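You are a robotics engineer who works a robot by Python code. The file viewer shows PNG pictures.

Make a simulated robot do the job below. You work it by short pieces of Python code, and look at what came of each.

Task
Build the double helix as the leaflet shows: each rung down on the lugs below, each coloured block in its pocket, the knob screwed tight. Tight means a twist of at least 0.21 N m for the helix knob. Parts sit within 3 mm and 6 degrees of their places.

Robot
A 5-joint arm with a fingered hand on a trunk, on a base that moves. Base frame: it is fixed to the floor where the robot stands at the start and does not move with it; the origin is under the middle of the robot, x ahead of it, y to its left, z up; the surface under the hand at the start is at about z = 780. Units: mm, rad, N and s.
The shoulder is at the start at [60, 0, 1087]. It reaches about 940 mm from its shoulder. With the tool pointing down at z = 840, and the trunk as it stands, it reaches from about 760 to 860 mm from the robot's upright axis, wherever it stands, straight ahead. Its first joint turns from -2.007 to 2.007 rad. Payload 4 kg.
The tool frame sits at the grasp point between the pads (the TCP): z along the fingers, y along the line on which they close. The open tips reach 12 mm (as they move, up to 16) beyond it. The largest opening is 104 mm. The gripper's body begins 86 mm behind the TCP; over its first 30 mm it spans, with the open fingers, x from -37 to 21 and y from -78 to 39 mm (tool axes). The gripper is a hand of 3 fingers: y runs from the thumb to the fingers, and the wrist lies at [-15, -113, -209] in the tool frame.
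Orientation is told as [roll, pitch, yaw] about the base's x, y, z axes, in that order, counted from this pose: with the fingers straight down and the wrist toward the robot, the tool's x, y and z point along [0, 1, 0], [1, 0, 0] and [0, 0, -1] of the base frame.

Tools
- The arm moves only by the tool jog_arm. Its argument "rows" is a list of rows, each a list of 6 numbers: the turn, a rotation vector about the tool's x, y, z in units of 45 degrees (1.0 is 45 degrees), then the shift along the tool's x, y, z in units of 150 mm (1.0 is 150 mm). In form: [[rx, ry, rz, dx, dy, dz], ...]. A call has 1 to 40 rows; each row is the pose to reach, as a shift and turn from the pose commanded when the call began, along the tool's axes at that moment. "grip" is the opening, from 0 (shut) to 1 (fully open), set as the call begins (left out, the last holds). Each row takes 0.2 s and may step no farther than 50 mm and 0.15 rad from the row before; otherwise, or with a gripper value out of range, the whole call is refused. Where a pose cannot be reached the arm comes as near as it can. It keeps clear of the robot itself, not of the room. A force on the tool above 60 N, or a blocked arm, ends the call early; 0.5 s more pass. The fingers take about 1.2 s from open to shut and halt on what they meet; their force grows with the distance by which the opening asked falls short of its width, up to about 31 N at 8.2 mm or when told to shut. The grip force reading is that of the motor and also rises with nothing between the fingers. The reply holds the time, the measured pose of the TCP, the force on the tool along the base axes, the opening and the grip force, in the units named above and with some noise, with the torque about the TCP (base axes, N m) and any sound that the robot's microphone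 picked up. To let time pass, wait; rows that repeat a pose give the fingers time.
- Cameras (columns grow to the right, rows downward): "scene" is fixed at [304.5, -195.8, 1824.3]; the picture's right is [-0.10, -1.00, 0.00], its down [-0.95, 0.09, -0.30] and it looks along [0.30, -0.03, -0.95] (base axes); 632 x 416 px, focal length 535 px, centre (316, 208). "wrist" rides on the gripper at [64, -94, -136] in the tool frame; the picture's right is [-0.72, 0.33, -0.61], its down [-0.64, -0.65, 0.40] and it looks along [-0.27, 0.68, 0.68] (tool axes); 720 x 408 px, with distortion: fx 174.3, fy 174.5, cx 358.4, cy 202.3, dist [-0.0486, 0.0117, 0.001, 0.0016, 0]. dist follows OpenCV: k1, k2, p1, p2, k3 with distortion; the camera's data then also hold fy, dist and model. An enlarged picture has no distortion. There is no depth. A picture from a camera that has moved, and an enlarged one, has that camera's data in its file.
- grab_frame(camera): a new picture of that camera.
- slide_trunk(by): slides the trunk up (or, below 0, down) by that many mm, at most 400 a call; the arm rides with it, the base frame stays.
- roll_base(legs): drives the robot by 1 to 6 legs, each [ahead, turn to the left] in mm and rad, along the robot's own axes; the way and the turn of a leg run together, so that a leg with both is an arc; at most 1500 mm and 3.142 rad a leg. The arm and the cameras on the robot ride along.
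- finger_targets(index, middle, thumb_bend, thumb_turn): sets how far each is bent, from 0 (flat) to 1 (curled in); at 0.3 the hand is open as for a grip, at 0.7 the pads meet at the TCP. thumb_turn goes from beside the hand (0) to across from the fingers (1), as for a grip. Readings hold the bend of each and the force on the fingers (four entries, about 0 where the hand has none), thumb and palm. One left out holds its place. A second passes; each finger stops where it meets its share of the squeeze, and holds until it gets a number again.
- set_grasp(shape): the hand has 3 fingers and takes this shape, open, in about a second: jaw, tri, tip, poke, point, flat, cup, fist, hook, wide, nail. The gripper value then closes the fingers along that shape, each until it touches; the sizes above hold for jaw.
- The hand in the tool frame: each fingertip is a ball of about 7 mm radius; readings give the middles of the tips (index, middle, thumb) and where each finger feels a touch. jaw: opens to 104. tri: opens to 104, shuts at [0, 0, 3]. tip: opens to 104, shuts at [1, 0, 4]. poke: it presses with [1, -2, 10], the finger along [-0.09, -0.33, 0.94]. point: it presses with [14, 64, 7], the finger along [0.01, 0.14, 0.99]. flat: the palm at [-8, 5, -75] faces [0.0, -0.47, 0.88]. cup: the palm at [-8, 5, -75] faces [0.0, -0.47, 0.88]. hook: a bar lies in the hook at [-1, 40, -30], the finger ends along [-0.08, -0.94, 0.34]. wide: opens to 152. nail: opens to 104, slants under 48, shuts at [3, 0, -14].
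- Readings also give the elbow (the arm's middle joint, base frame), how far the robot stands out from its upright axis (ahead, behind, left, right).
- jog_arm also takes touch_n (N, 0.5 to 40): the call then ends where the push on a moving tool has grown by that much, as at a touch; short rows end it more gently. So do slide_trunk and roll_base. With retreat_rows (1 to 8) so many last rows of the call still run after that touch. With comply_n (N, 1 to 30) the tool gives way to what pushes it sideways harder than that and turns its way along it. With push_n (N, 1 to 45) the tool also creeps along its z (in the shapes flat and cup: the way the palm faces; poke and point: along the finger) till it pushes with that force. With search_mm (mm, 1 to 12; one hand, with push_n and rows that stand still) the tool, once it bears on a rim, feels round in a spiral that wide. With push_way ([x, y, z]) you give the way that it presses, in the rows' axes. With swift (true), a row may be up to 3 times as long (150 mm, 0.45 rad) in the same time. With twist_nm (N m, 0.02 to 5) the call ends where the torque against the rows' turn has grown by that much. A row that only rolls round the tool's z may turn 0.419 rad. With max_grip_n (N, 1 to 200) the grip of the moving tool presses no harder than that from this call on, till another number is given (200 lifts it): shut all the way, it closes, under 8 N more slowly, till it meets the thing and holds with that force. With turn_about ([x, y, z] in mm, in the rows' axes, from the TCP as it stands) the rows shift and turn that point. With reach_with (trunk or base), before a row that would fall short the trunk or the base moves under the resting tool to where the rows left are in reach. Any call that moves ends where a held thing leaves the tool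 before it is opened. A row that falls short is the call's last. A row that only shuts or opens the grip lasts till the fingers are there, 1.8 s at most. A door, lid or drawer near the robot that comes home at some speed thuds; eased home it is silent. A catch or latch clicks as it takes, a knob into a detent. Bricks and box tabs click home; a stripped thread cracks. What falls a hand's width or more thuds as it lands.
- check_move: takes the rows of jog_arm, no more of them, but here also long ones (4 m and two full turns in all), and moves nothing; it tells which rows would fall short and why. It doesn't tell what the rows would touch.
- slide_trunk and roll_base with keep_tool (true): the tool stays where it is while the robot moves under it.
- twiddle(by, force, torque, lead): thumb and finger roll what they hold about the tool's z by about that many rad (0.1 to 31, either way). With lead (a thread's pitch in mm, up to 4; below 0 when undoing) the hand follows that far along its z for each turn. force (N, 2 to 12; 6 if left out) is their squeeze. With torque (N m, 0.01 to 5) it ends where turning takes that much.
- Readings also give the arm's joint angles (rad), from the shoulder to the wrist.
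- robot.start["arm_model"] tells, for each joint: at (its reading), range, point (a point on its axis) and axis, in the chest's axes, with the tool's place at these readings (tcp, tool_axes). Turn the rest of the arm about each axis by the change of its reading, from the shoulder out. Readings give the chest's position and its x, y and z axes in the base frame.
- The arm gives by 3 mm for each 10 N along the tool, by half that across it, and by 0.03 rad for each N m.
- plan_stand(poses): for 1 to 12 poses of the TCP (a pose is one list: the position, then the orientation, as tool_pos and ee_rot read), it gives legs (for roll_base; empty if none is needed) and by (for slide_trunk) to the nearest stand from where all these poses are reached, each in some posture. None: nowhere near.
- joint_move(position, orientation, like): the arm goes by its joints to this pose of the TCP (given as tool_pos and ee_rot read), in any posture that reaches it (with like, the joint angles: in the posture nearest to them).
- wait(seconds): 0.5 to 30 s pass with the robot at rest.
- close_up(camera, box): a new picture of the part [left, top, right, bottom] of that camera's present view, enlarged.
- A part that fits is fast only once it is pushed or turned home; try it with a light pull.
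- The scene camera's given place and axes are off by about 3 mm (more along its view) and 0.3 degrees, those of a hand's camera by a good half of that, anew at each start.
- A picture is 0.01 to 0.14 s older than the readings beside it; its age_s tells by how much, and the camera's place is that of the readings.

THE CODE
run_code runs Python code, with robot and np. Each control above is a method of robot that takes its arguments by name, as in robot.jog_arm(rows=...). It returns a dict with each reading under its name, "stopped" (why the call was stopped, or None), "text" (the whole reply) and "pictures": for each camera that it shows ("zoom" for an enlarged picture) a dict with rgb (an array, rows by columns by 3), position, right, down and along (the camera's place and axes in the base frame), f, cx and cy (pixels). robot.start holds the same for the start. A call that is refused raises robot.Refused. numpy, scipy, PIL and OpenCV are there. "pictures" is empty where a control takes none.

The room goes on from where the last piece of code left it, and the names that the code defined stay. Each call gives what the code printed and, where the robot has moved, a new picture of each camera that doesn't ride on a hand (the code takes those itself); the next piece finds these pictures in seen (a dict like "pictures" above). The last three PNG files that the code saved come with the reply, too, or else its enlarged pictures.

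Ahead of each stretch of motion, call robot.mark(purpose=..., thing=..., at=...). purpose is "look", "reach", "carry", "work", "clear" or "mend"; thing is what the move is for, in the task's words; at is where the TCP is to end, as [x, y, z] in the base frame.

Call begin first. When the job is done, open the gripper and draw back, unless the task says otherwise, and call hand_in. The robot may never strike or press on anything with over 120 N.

Request:
begin()

```text
The code runs in /workdir/runs/start0.
t: 0.0
tool_pos: [562.9, 19.6, 1017.1]
ee_rot: [0.004, 0.005, 0.003]
ft_force: [0.0, 0.4, 0.8]
wrist_torque: [0.0, 0.01, -0.01]
opening: 103.5
grip_force: 0.1
shape: jaw
bend: [0.3, 0.3, 0.3, 0.97]
finger forces: [0.0, 0.1, 0.0, 0.0, 0.0, 0.0]
fingertips: [[5.8, 58.5, 3.6], [-10.7, 59.0, 4.2], [0.1, -59.1, 2.4]]
joint angles: [-0.009, 0.152, 0.0, 2.084, 0.0, 0.265, 0.007]
elbow: [145.9, 2.3, 1417.8]
trunk travel left (down, up): [-600.0, 390.0]
robot x, y, heading: [1.5, -2.0, -0.0]
stands out: [640.0, 286.0, 326.0, 326.0]
chest position: [0.7, -0.7, 1086.1]
chest axes: [[1.0, 0.0, -0.0008], [0.0, 1.0, 0.0], [0.0008, 0.0, 1.0]]
at 0 s; pictures: scene
```

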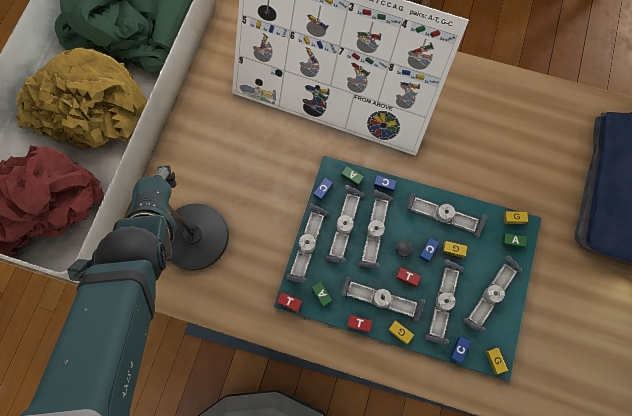

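```python
import numpy as np, cv2
from PIL import Image
print(robot.start.keys())
print(robot.start['arm_model'])
for k,v in robot.start['pictures'].items():
    print(k,{a:b for a,b in v.items() if a!='rgb'})
r=robot.close_up(camera='scene',box=[225,0,475,165])
print(r['text'])
print({a:b for a,b in r['pictures']['zoom'].items() if a!='rgb'}, r['pictures']['zoom']['rgb'].shape)
r=robot.close_up(camera='scene',box=[265,145,555,390])
r=robot.grab_frame(camera='wrist')
Image.fromarray(r['pictures']['wrist']['rgb']).save('w.png')
print({a:b for a,b in r['pictures']['wrist'].items() if a!='rgb'})
```

```text
dict_keys(['stopped', 'text', 't', 'tool_pos', 'ee_rot', 'ft_force', 'wrist_torque', 'opening', 'grip_force', 'shape', 'bend', 'finger forces', 'fingertips', 'joint angles', 'elbow', 'trunk travel left (down, up)', 'robot x, y, heading', 'stands out', 'chest position', 'chest axes', 'pictures', 'arm_model'])
{'at': [-0.00855, 0.15167, 0.0, 2.08392, 0.0, 0.26529, 0.00698], 'range': [[-1.95477, 1.95477], [-0.31416, 2.70526], [0.0, 0.0], [0.03491, 2.56563], [0.0, 0.0], [-2.00713, 2.00713], [-3.00197, 3.00197]], 'point': [[59.3, 0.0, -99.9], [59.2, 0.0, 0.1], [74.5, 0.1, 100.8], [147.1, 0.8, 330.0], [259.5, 1.7, 289.5], [449.4, 3.4, 140.9], [491.3, 3.7, 84.8]], 'axis': [[0.0008, 0.0, -1.0], [-0.0086, 1.0, 0.0], [0.0, 0.0, 0.0], [-0.0086, 1.0, 0.0], [0.0, 0.0, 0.0], [-0.0086, 1.0, 0.0], [0.5985, 0.0051, -0.8011]], 'slides': [False, False, False, False, False, False, False], 'tcp': [562.0, 19.7, -68.7], 'tool_axes': [[-0.0031, 1.0, 0.0041], [1.0, 0.0031, -0.0042], [-0.0042, 0.0041, -1.0]]}
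scene {'position': array([ 304.5, -195.8, 1824.3]), 'right': array([-0.0966, -0.9953,  0.    ]), 'down': array([-0.9504,  0.0922, -0.297 ]), 'along': array([ 0.2956, -0.0287, -0.9549]), 'f': 535.2, 'cx': 316.0, 'cy': 208.0, 'age_s': 0.028}
wrist {'position': array([ 471.5,   82.6, 1153.5]), 'right': array([ 0.3303, -0.7218,  0.6082]), 'down': array([-0.6532, -0.64  , -0.4046]), 'along': array([ 0.6813, -0.2637, -0.6829]), 'f': 174.3, 'cx': 358.4, 'cy': 202.3, 'fy': 174.5, 'dist': array([-0.0486,  0.0117,  0.001 ,  0.0016,  0.    ]), 'model': 'radial', 'age_s': 0.048}
2.52 times; it has an f, cx and cy of its own
{'position': array([ 304.5, -195.8, 1824.3]), 'right': array([-0.0966, -0.9953,  0.    ]), 'down': array([-0.9504,  0.0922, -0.297 ]), 'along': array([ 0.2956, -0.0287, -0.9549]), 'f': 1349.3, 'cx': 230.3, 'cy': 524.4, 'age_s': 0.045} (416, 632, 3)
{'position': array([ 471.1,   82.7, 1154. ]), 'right': array([ 0.3303, -0.722 ,  0.608 ]), 'down': array([-0.6535, -0.6397, -0.4046]), 'along': array([ 0.6811, -0.2636, -0.6831]), 'f': 174.3, 'cx': 358.4, 'cy': 202.3, 'fy': 174.5, 'dist': array([-0.0486,  0.0117,  0.001 ,  0.0016,  0.    ]), 'model': 'radial', 'age_s': 0.031}
at 0 s; pictures: w.png
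```

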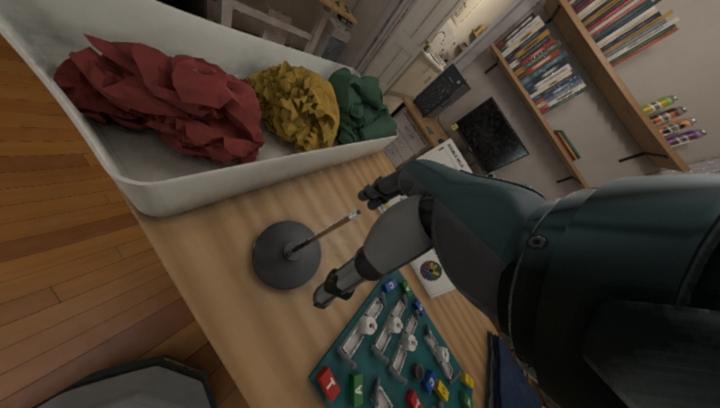

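```python
def cu(cam,box,name=None,scale=2):
    r=robot.close_up(camera=cam,box=list(box))
    p=r['pictures']['zoom']
    if name:
        im=Image.fromarray(p['rgb'])
        im=im.resize((im.width*scale,im.height*scale),Image.LANCZOS)
        im.save(name)
    return p
a=cu('scene',[225,0,475,165],'a.png')
b=cu('scene',[265,145,555,390],'b.png')
c=cu('scene',[130,150,260,280],'c.png')
```

```text
at 0 s; pictures: a.png, b.png, c.png
```

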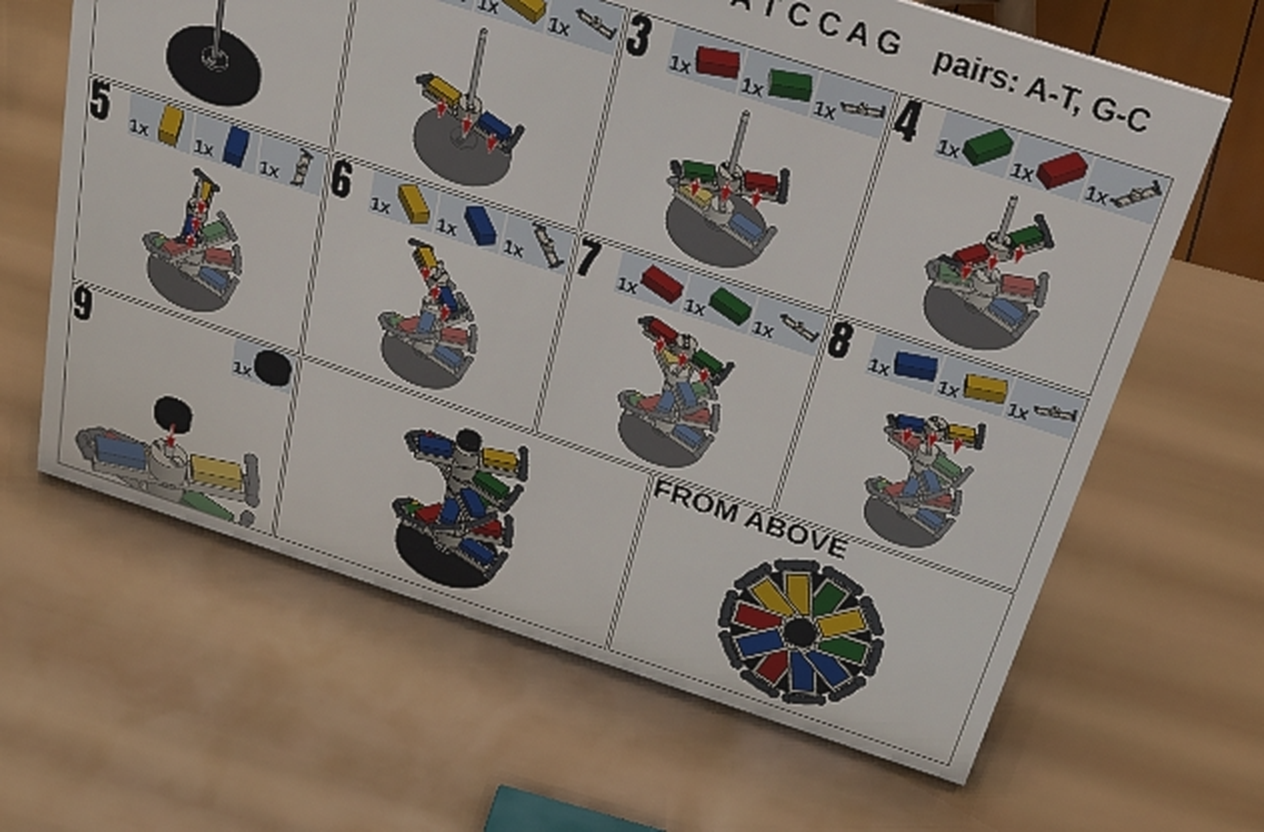

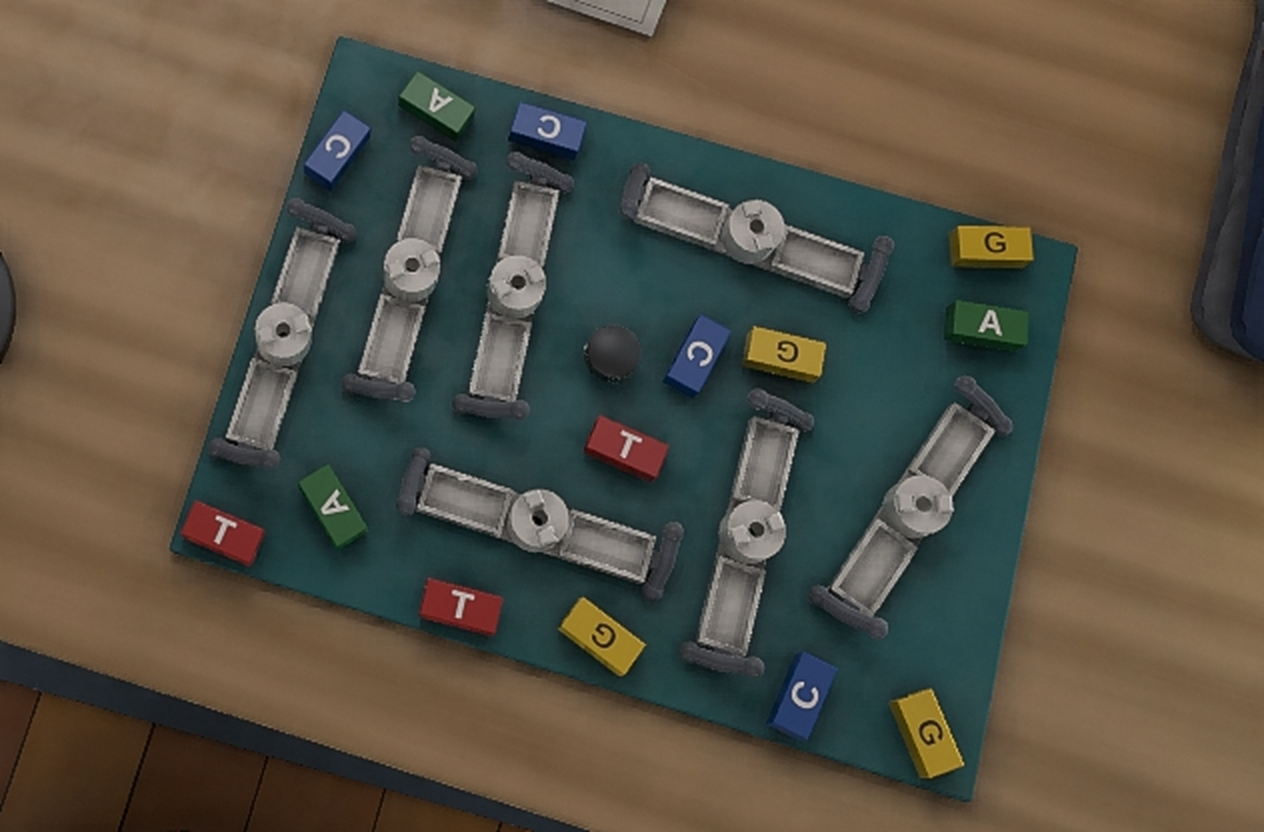

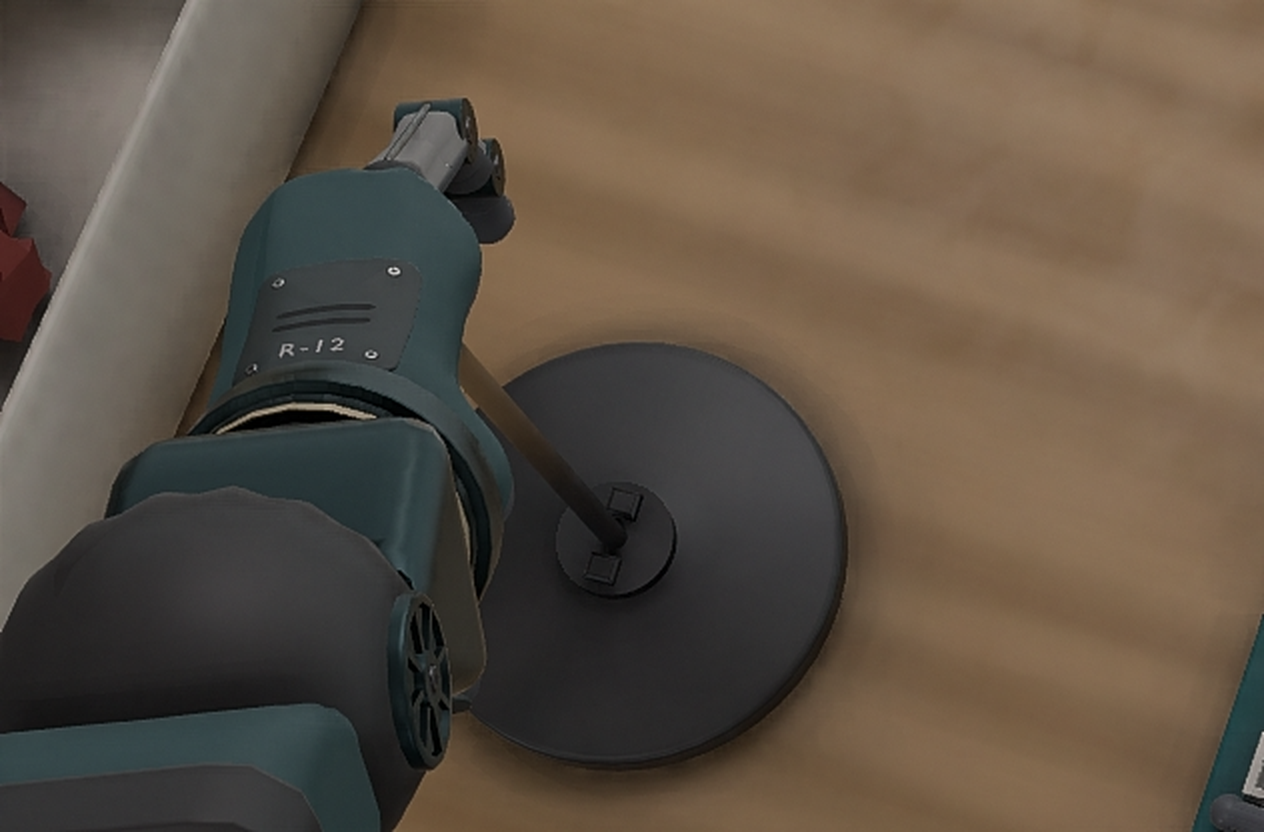

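```python
a=cu('scene',[235,0,355,79],'a.png')
b=cu('scene',[340,0,470,85],'b.png')
c=cu('scene',[230,50,370,142],'c.png')
```

```text
at 0 s; pictures: a.png, b.png, c.png
```

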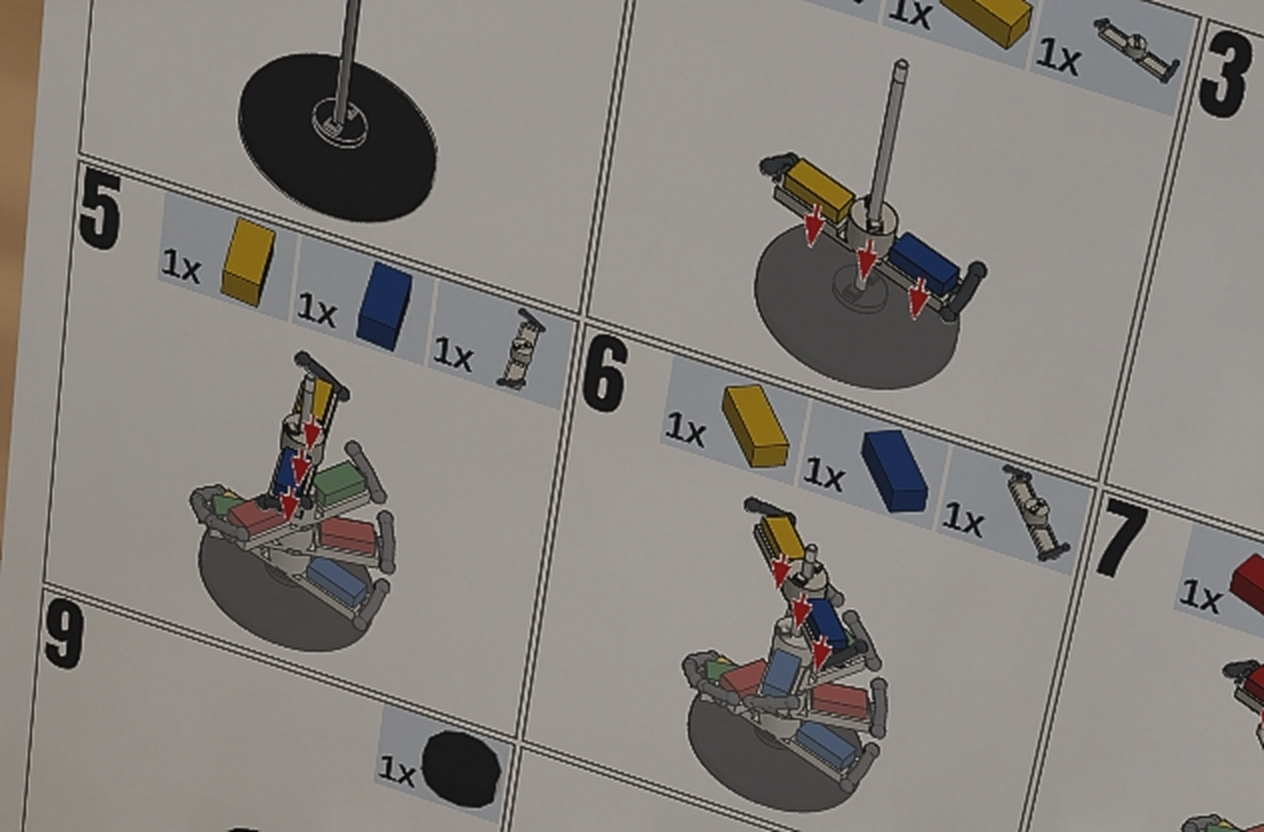

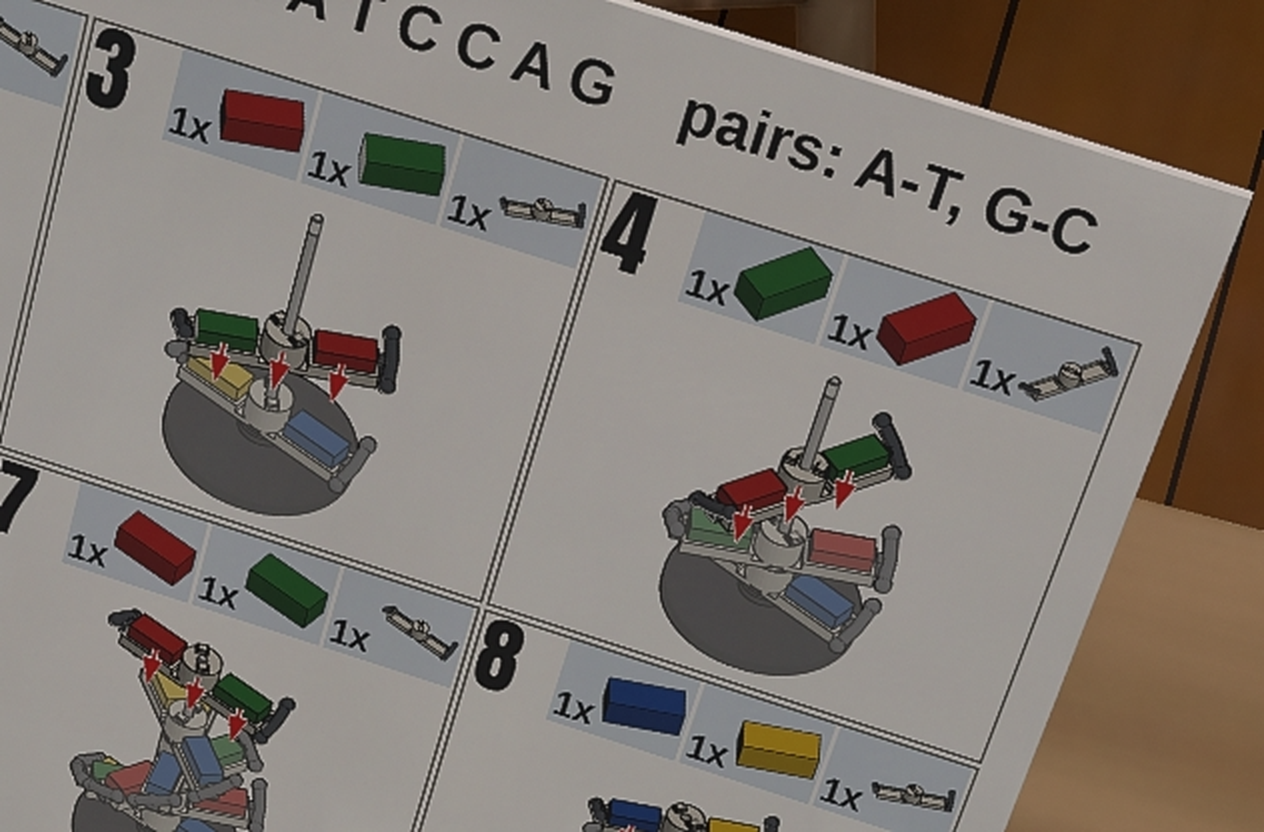

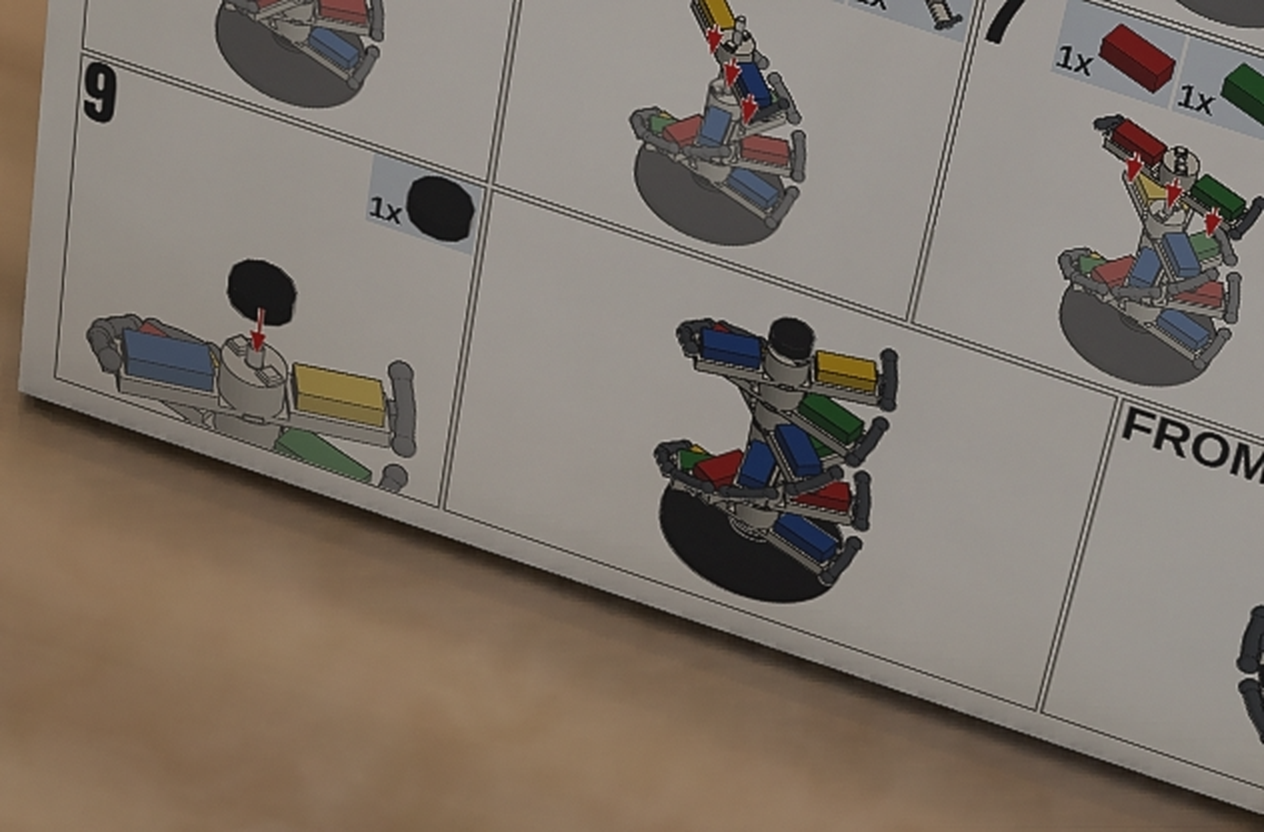

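```python
a=cu('scene',[345,85,435,150],'a.png')
b=cu('scene',[400,180,495,243],'b.png')
c=cu('scene',[335,265,430,328],'c.png')
```

```text
at 0 s; pictures: a.png, b.png, c.png
```

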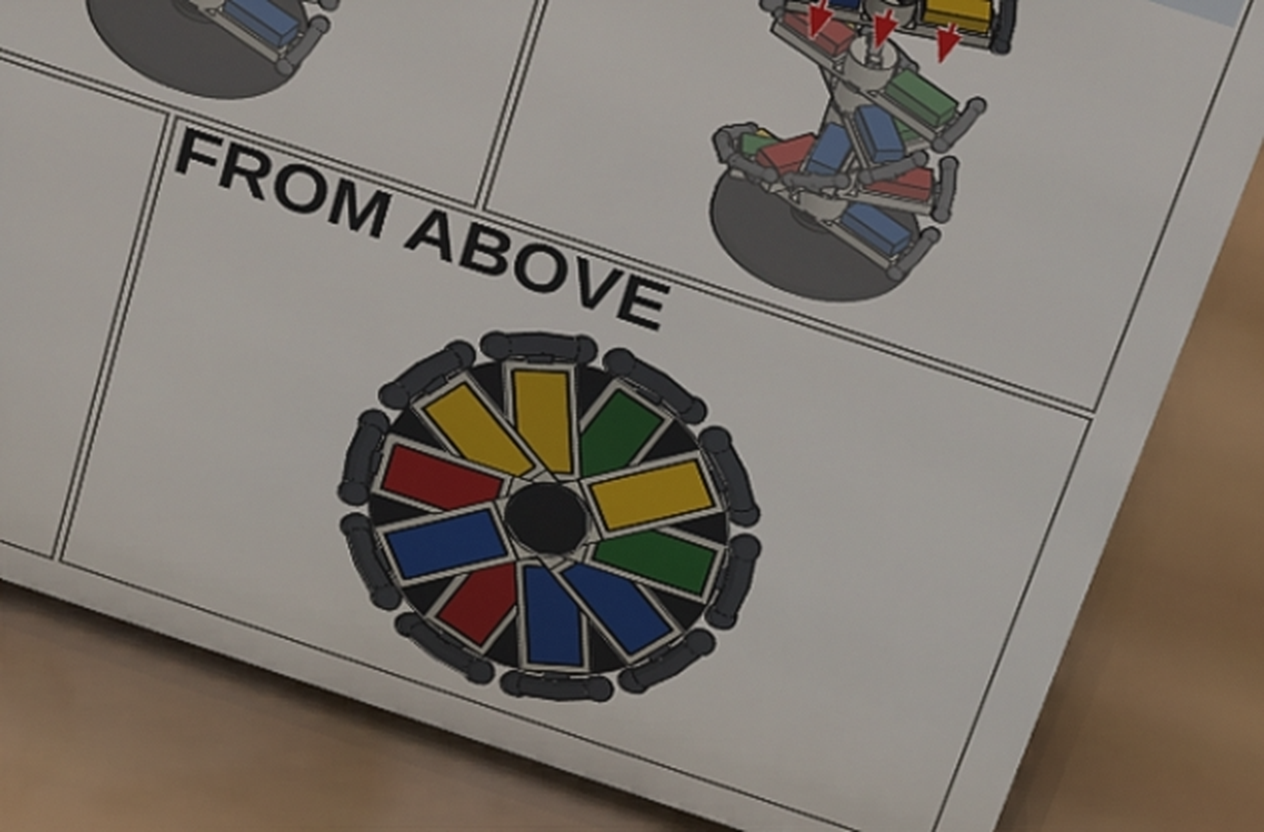

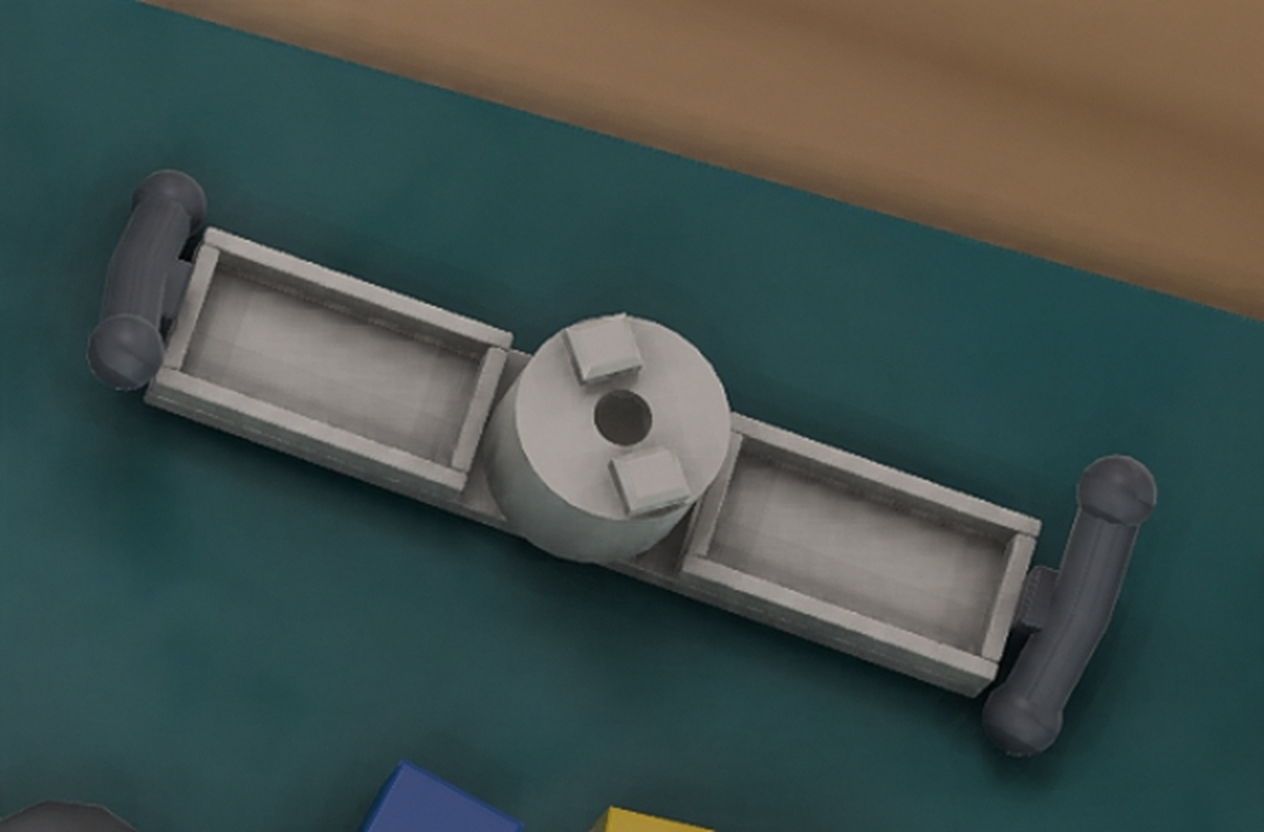

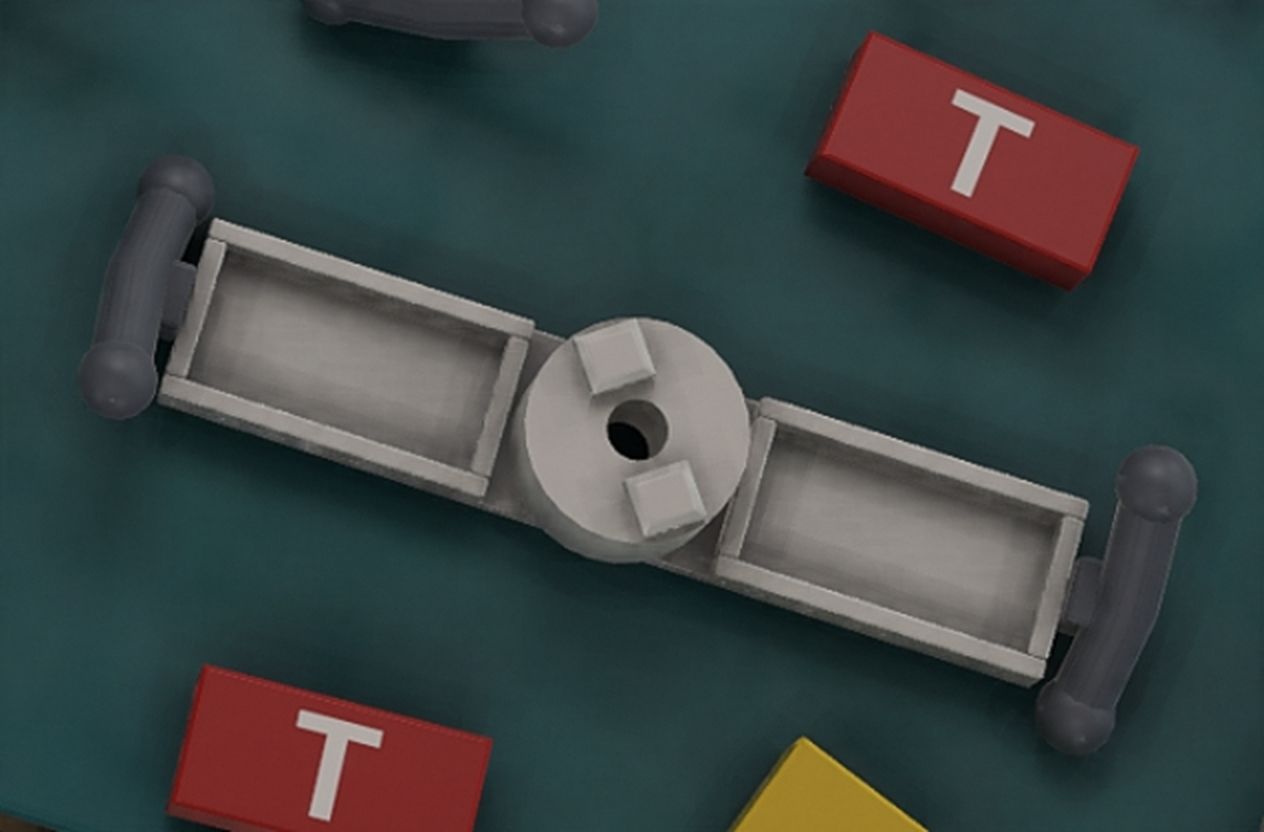

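```python
import time
a=cu('wrist',[245,190,385,295],'a.png')
b=cu('scene',[375,225,470,288],'b.png')
c=cu('wrist',[300,270,480,408],'c.png')
print({k:v for k,v in a.items() if k!='rgb'},a['rgb'].shape)
print({k:v for k,v in b.items() if k!='rgb'})
```

```text
{'position': array([ 471.1,   82.7, 1154. ]), 'right': array([ 0.3303, -0.722 ,  0.608 ]), 'down': array([-0.6535, -0.6397, -0.4046]), 'along': array([ 0.6811, -0.2636, -0.6831]), 'f': 663.3, 'cx': 531.9, 'cy': 48.0, 'age_s': 0.031} (411, 720, 3)
{'position': array([ 304.5, -195.8, 1824.3]), 'right': array([-0.0966, -0.9953,  0.    ]), 'down': array([-0.9504,  0.0922, -0.297 ]), 'along': array([ 0.2956, -0.0287, -0.9549]), 'f': 3534.0, 'cx': -387.2, 'cy': -112.3, 'age_s': 0.045}
at 0 s; pictures: a.png, b.png, c.png
```

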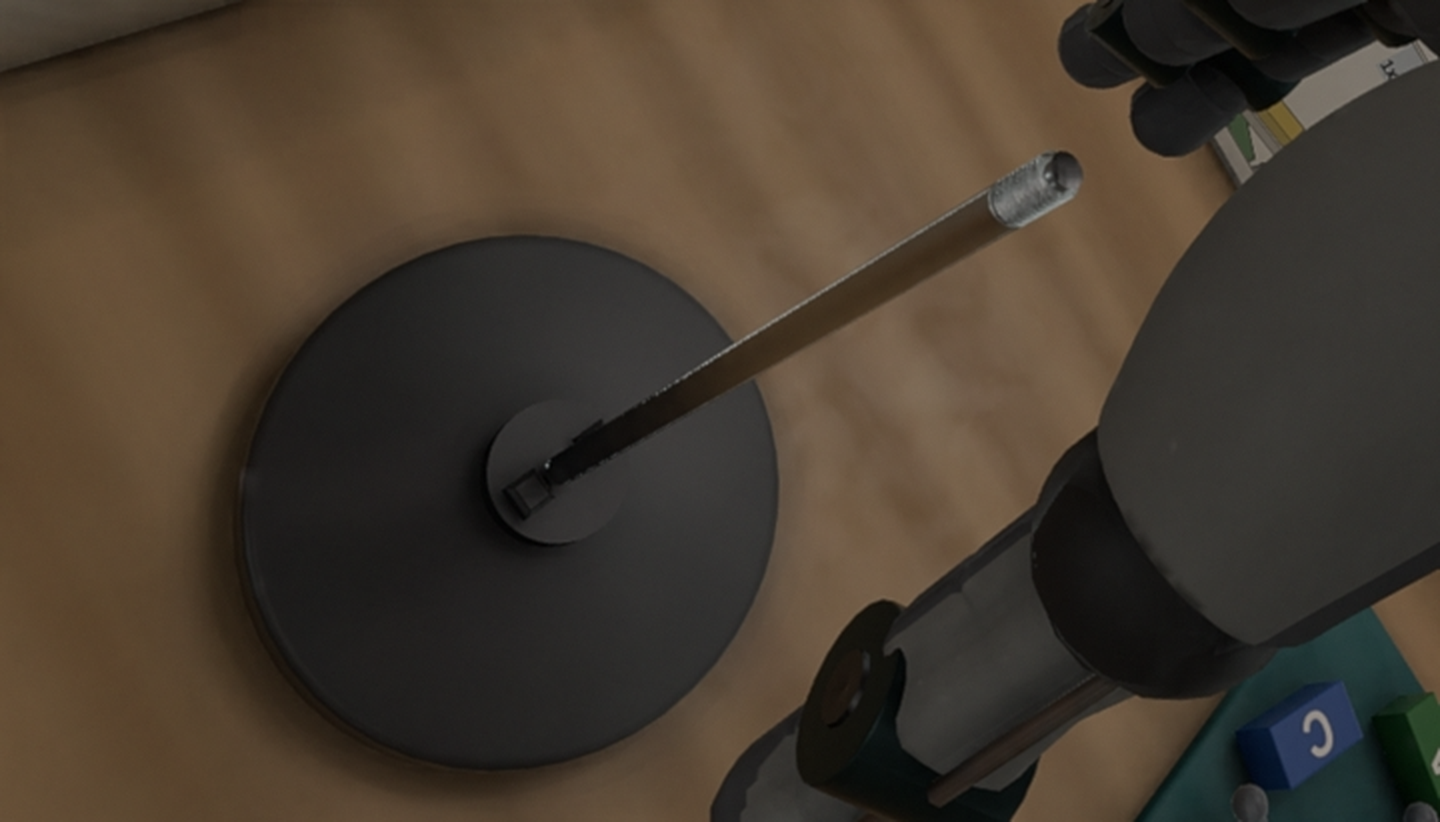

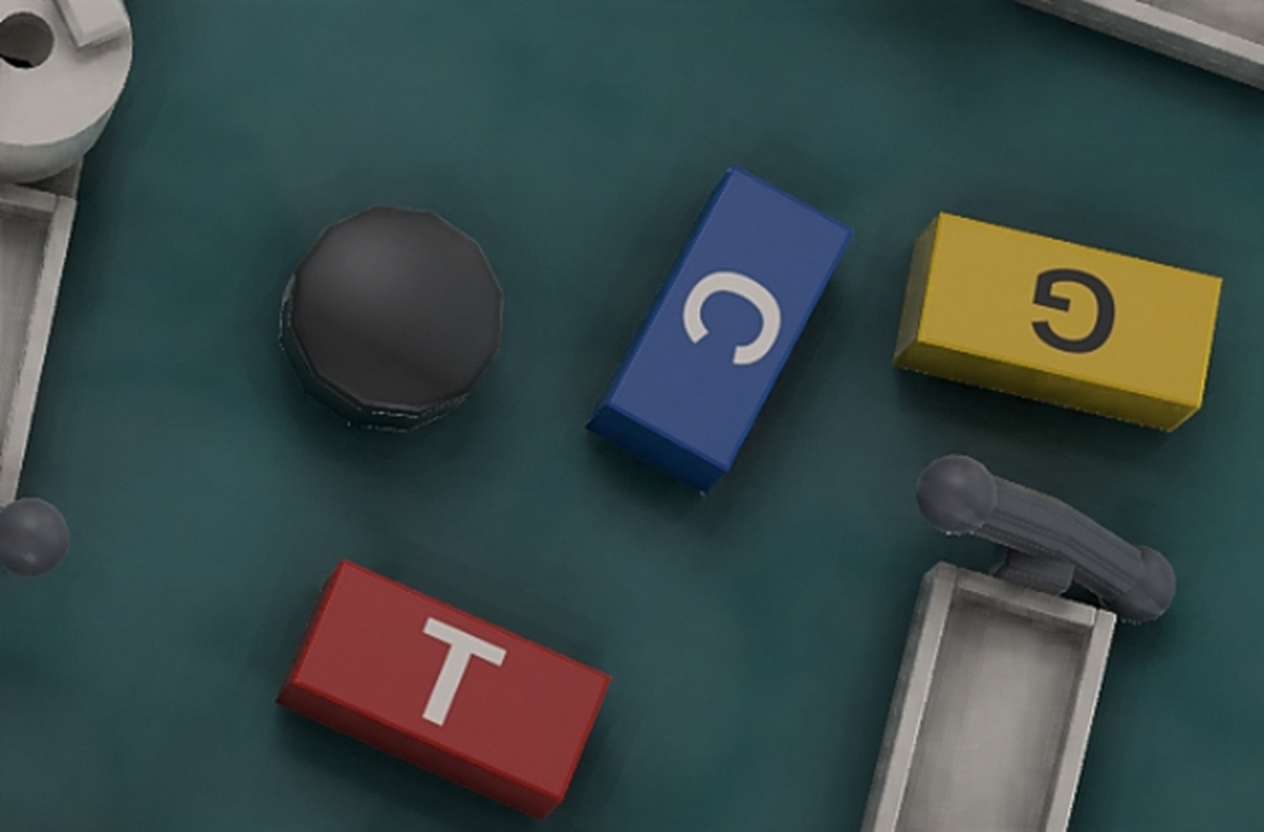

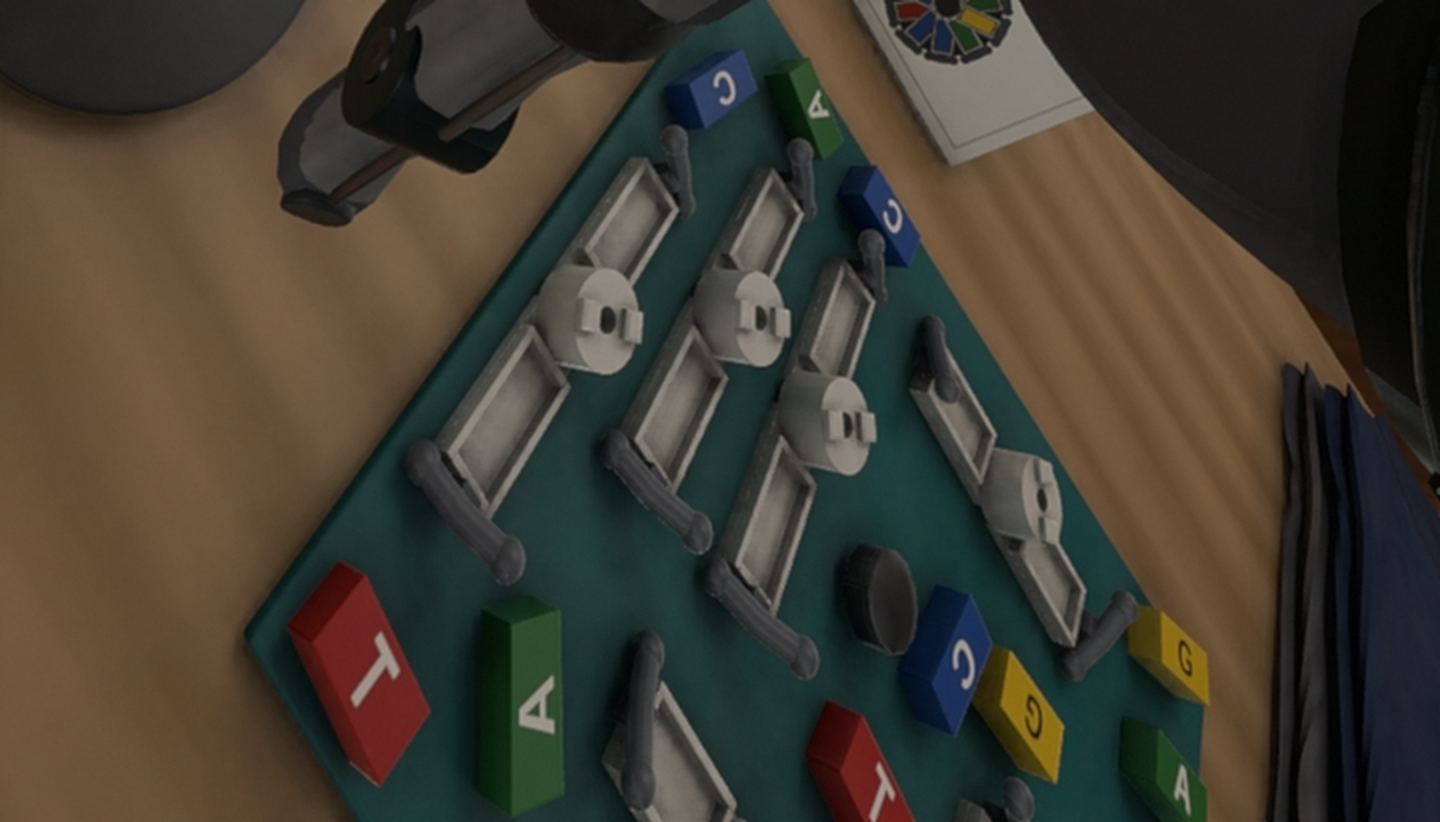

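```python
import pickle,os
from scipy.optimize import least_squares
from scipy.spatial.transform import Rotation as Rot
from scipy import ndimage as ndi
def proj(p,X):
    X=np.atleast_2d(np.asarray(X,float))-p['position']
    z=X@p['along']
    return np.stack([p['cx']+p['f']*(X@p['right'])/z,p['cy']+p['f']*(X@p['down'])/z],-1)
def ray(p,uv):
    uv=np.atleast_2d(np.asarray(uv,float))
    d=p['along'][None]+((uv[:,0]-p['cx'])/p['f'])[:,None]*p['right']+((uv[:,1]-p['cy'])/p['f'])[:,None]*p['down']
    return d/np.linalg.norm(d,axis=1)[:,None]
def onz(p,uv,z):
    d=ray(p,uv); t=(z-p['position'][2])/d[:,2]
    return p['position']+d*t[:,None]
def tri(obs):
    A=np.zeros((3,3));b=np.zeros(3);L=[]
    for p,uv in obs:
        d=ray(p,uv)[0];M=np.eye(3)-np.outer(d,d);A+=M;b+=M@p['position'];L.append((M,p['position']))
    X=np.linalg.solve(A,b)
    return X,[np.linalg.norm(M@(X-o)) for M,o in L]
def save(p,name,scale=2,gain=1.0):
    im=Image.fromarray(np.clip(p['rgb'].astype(float)*gain,0,255).astype(np.uint8))
    im.resize((im.width*scale,im.height*scale),Image.LANCZOS).save(name)
def box_at(c,w=105,h=69): return [c[0]-w/2,c[1]-h/2,c[0]+w/2,c[1]+h/2]
rung_px={'R1':(307,242),'R2':(345,225),'R3':(376,230),'R4':(447,212),'R5':(382,297),'R6':(447,300),'R7':(496,293)}
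blk_px={'C1':(323,187),'A1':(352,175),'C2':(385,183),'G1':(517,216),'A2':(515,240),'C3':(429,249),'G2':(455,248),'T1':(408,276),'A3':(321,293),'T2':(289,302),'T3':(360,323),'G3':(401,331),'C4':(461,349),'G4':(497,361)}
P0={}
for k,c in rung_px.items():
    P0[k]=cu('scene',[int(x) for x in (box_at(c,138,90) if k not in('R4','R5') else box_at(c,106,70))])
for k,c in blk_px.items():
    P0[k]=cu('scene',[int(x) for x in box_at(c,106,70)])
P0['knob']=cu('scene',[int(x) for x in box_at((404,248),106,70)])
P0['stand']=cu('scene',[143,200,249,272])
W0={}
W0['stand']=cu('wrist',[250,200,370,292])
W0['r123']=cu('wrist',[330,275,450,343])
W0['r123b']=cu('wrist',[325,315,445,383])
W0['r5']=cu('wrist',[330,340,450,408])
W0['r4']=cu('wrist',[390,310,510,378])
W0['tips']=cu('wrist',[300,170,420,238])
W0['thumb']=cu('wrist',[280,255,400,323])
save(W0['r123b'],'a.png',gain=1.4);save(P0['R1'],'b.png',gain=1.2);save(P0['stand'],'c.png',gain=2.2)
```

```text
at 0 s; pictures: a.png, b.png, c.png
```

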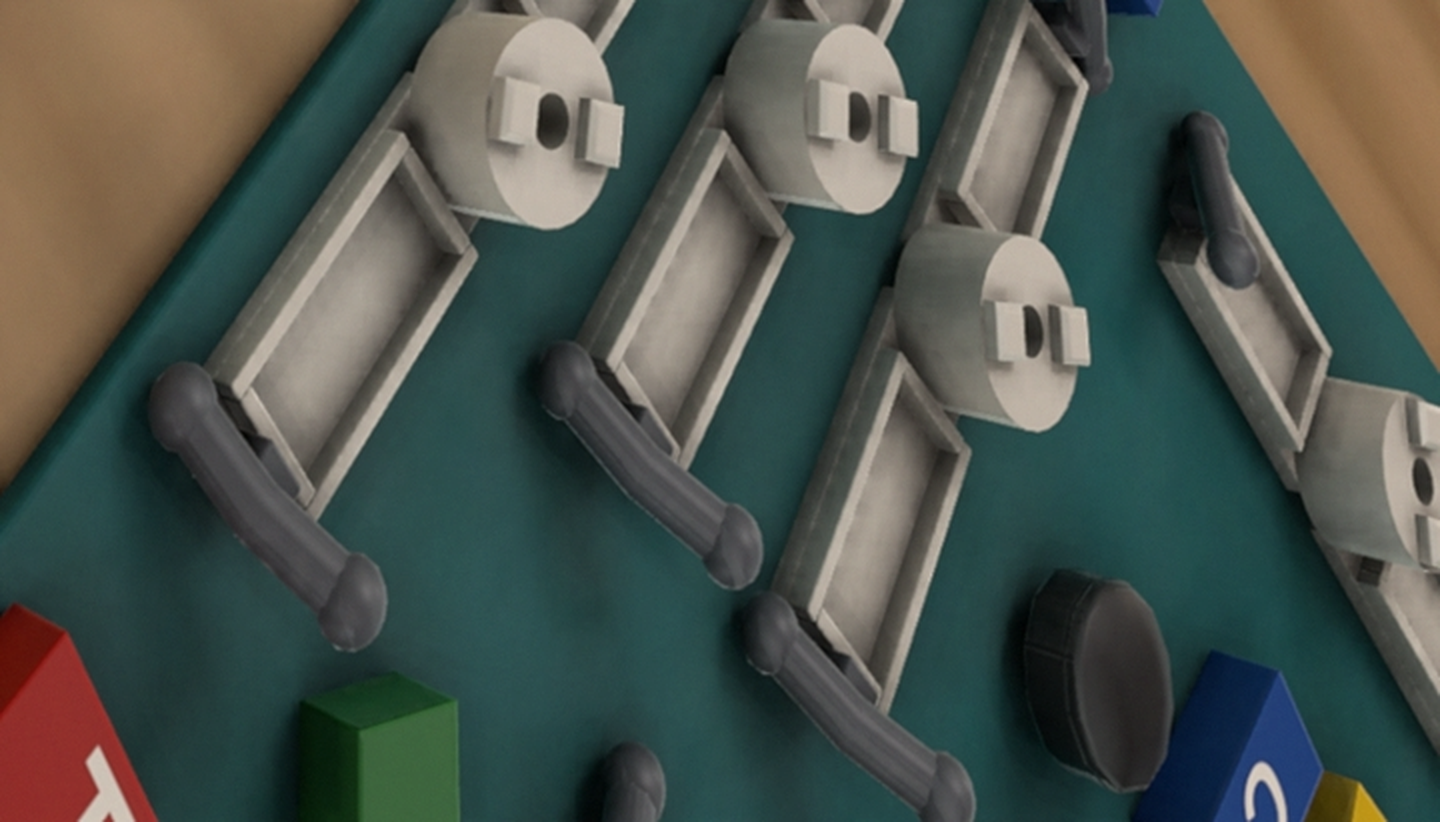

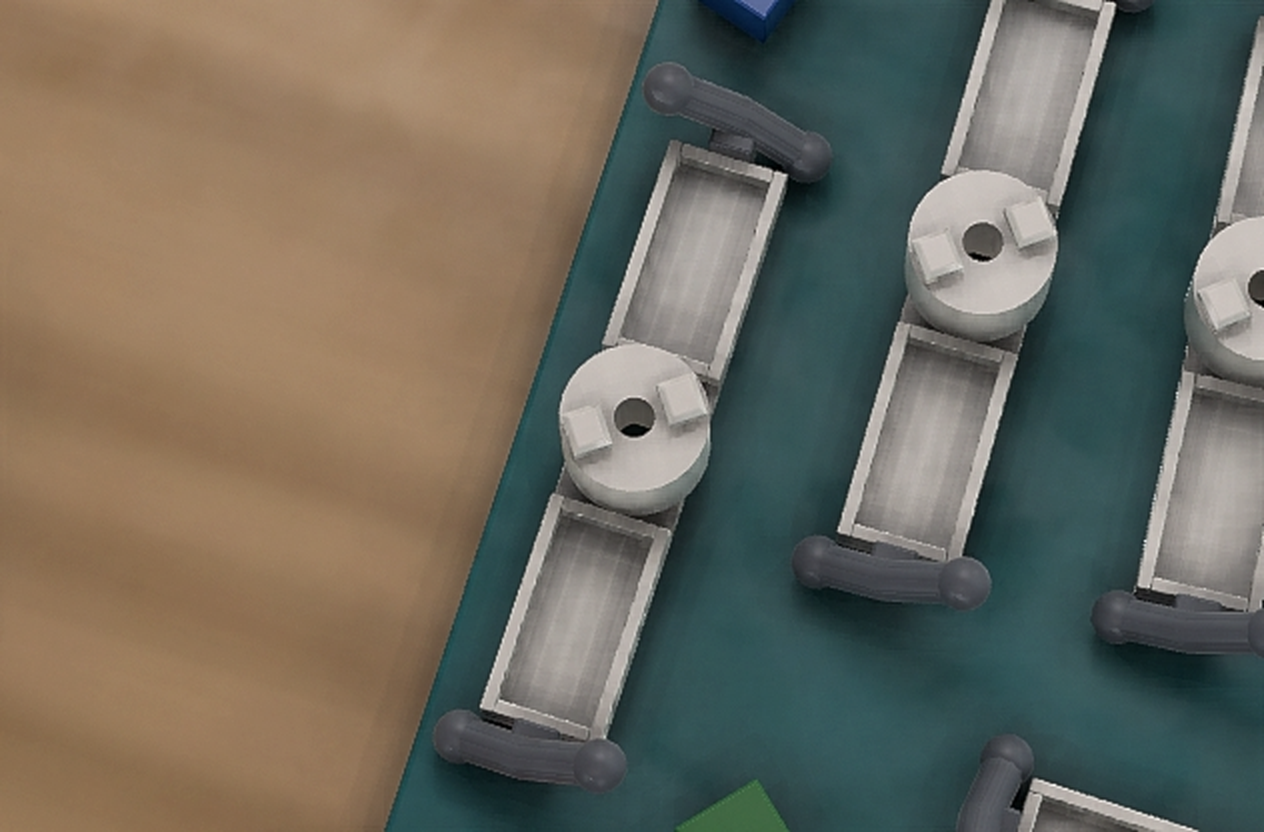

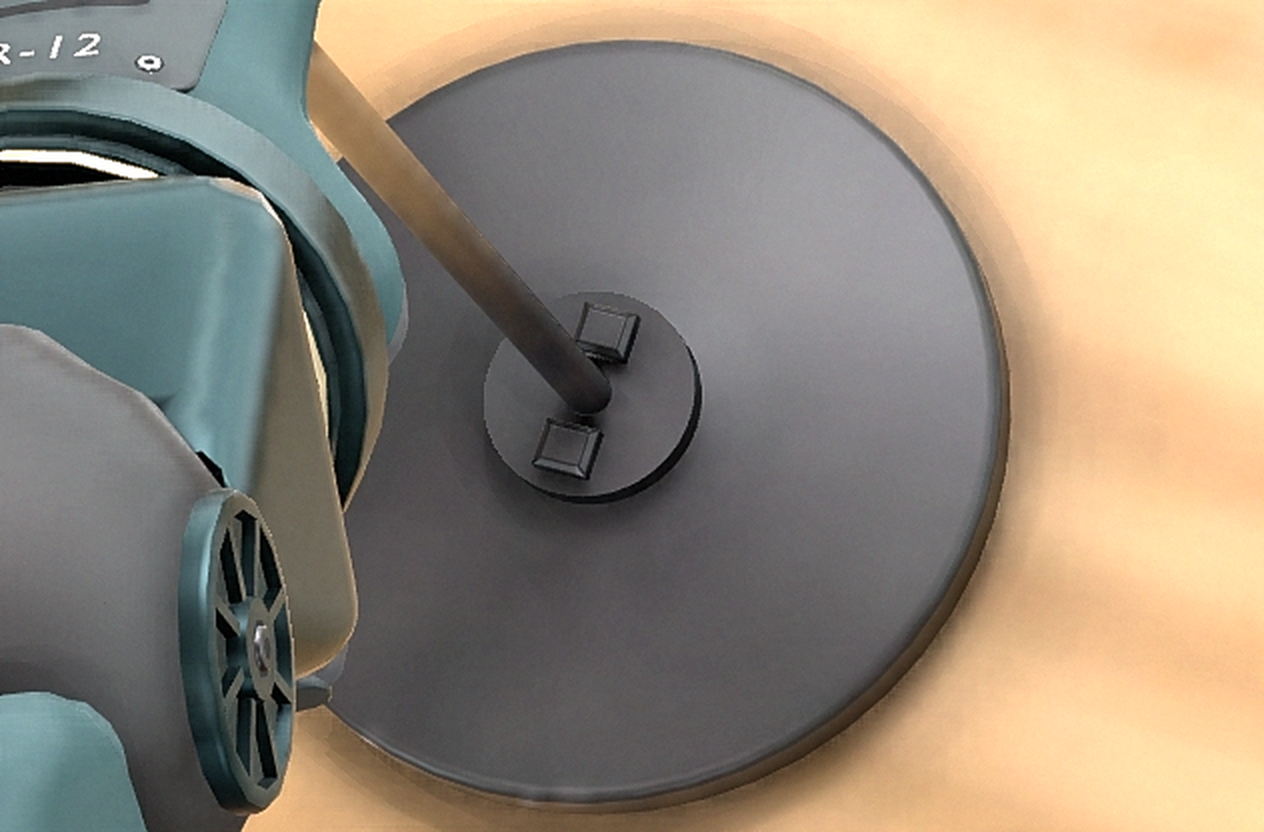

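```python
np.set_printoptions(precision=2,suppress=True,linewidth=150)
pts={'R1hole':((634,417),(553,121)),'R2hole':((982,242),(858,117)),'R1tl':((553,494),(400,131)),'R1tr':((672,532),(478,256)),'R1el':((481,708),(233,397)),
'R1hi':((601,765),(352,602)),'R1lo':((458,736),(183,407)),'R2hi':((965,584),(734,546)),'R2lo':((818,562),(567,379)),'A3':((757,781),(458,701)),'R2tr':((1017,355),(794,238))}
for k,(s,w) in pts.items():
    X,e=tri([(P0['R1'],np.array(s)/2),(W0['r123b'],np.array(w)/2)]);print(k,X,np.round(e,2))
save(W0['stand'],'a.png',gain=2.0);save(W0['r5'],'b.png',gain=1.4);save(P0['A3'],'c.png',gain=1.3)
```

```text
R1hole [ 554.12 -202.53  811.12] [3.34 3.34]
R2hole [ 585.26 -280.18  812.  ] [3.52 3.52]
R1tl [ 543.63 -183.85  791.45] [3.36 3.36]
R1tr [ 532.79 -208.65  791.99] [3.42 3.42]
R1el [ 497.73 -164.91  792.93] [2.62 2.62]
R1hi [ 480.92 -189.36  806.85] [2.78 2.78]
R1lo [ 493.49 -159.45  787.54] [2.92 2.92]
R2hi [ 511.94 -268.94  808.57] [3.28 3.28]
R2lo [ 523.9  -239.4   788.49] [3.36 3.36]
A3 [ 476.   -221.67  799.58] [3.14 3.14]
R2tr [ 564.26 -286.57  793.63] [3.5 3.5]
at 0 s; pictures: a.png, b.png, c.png
```

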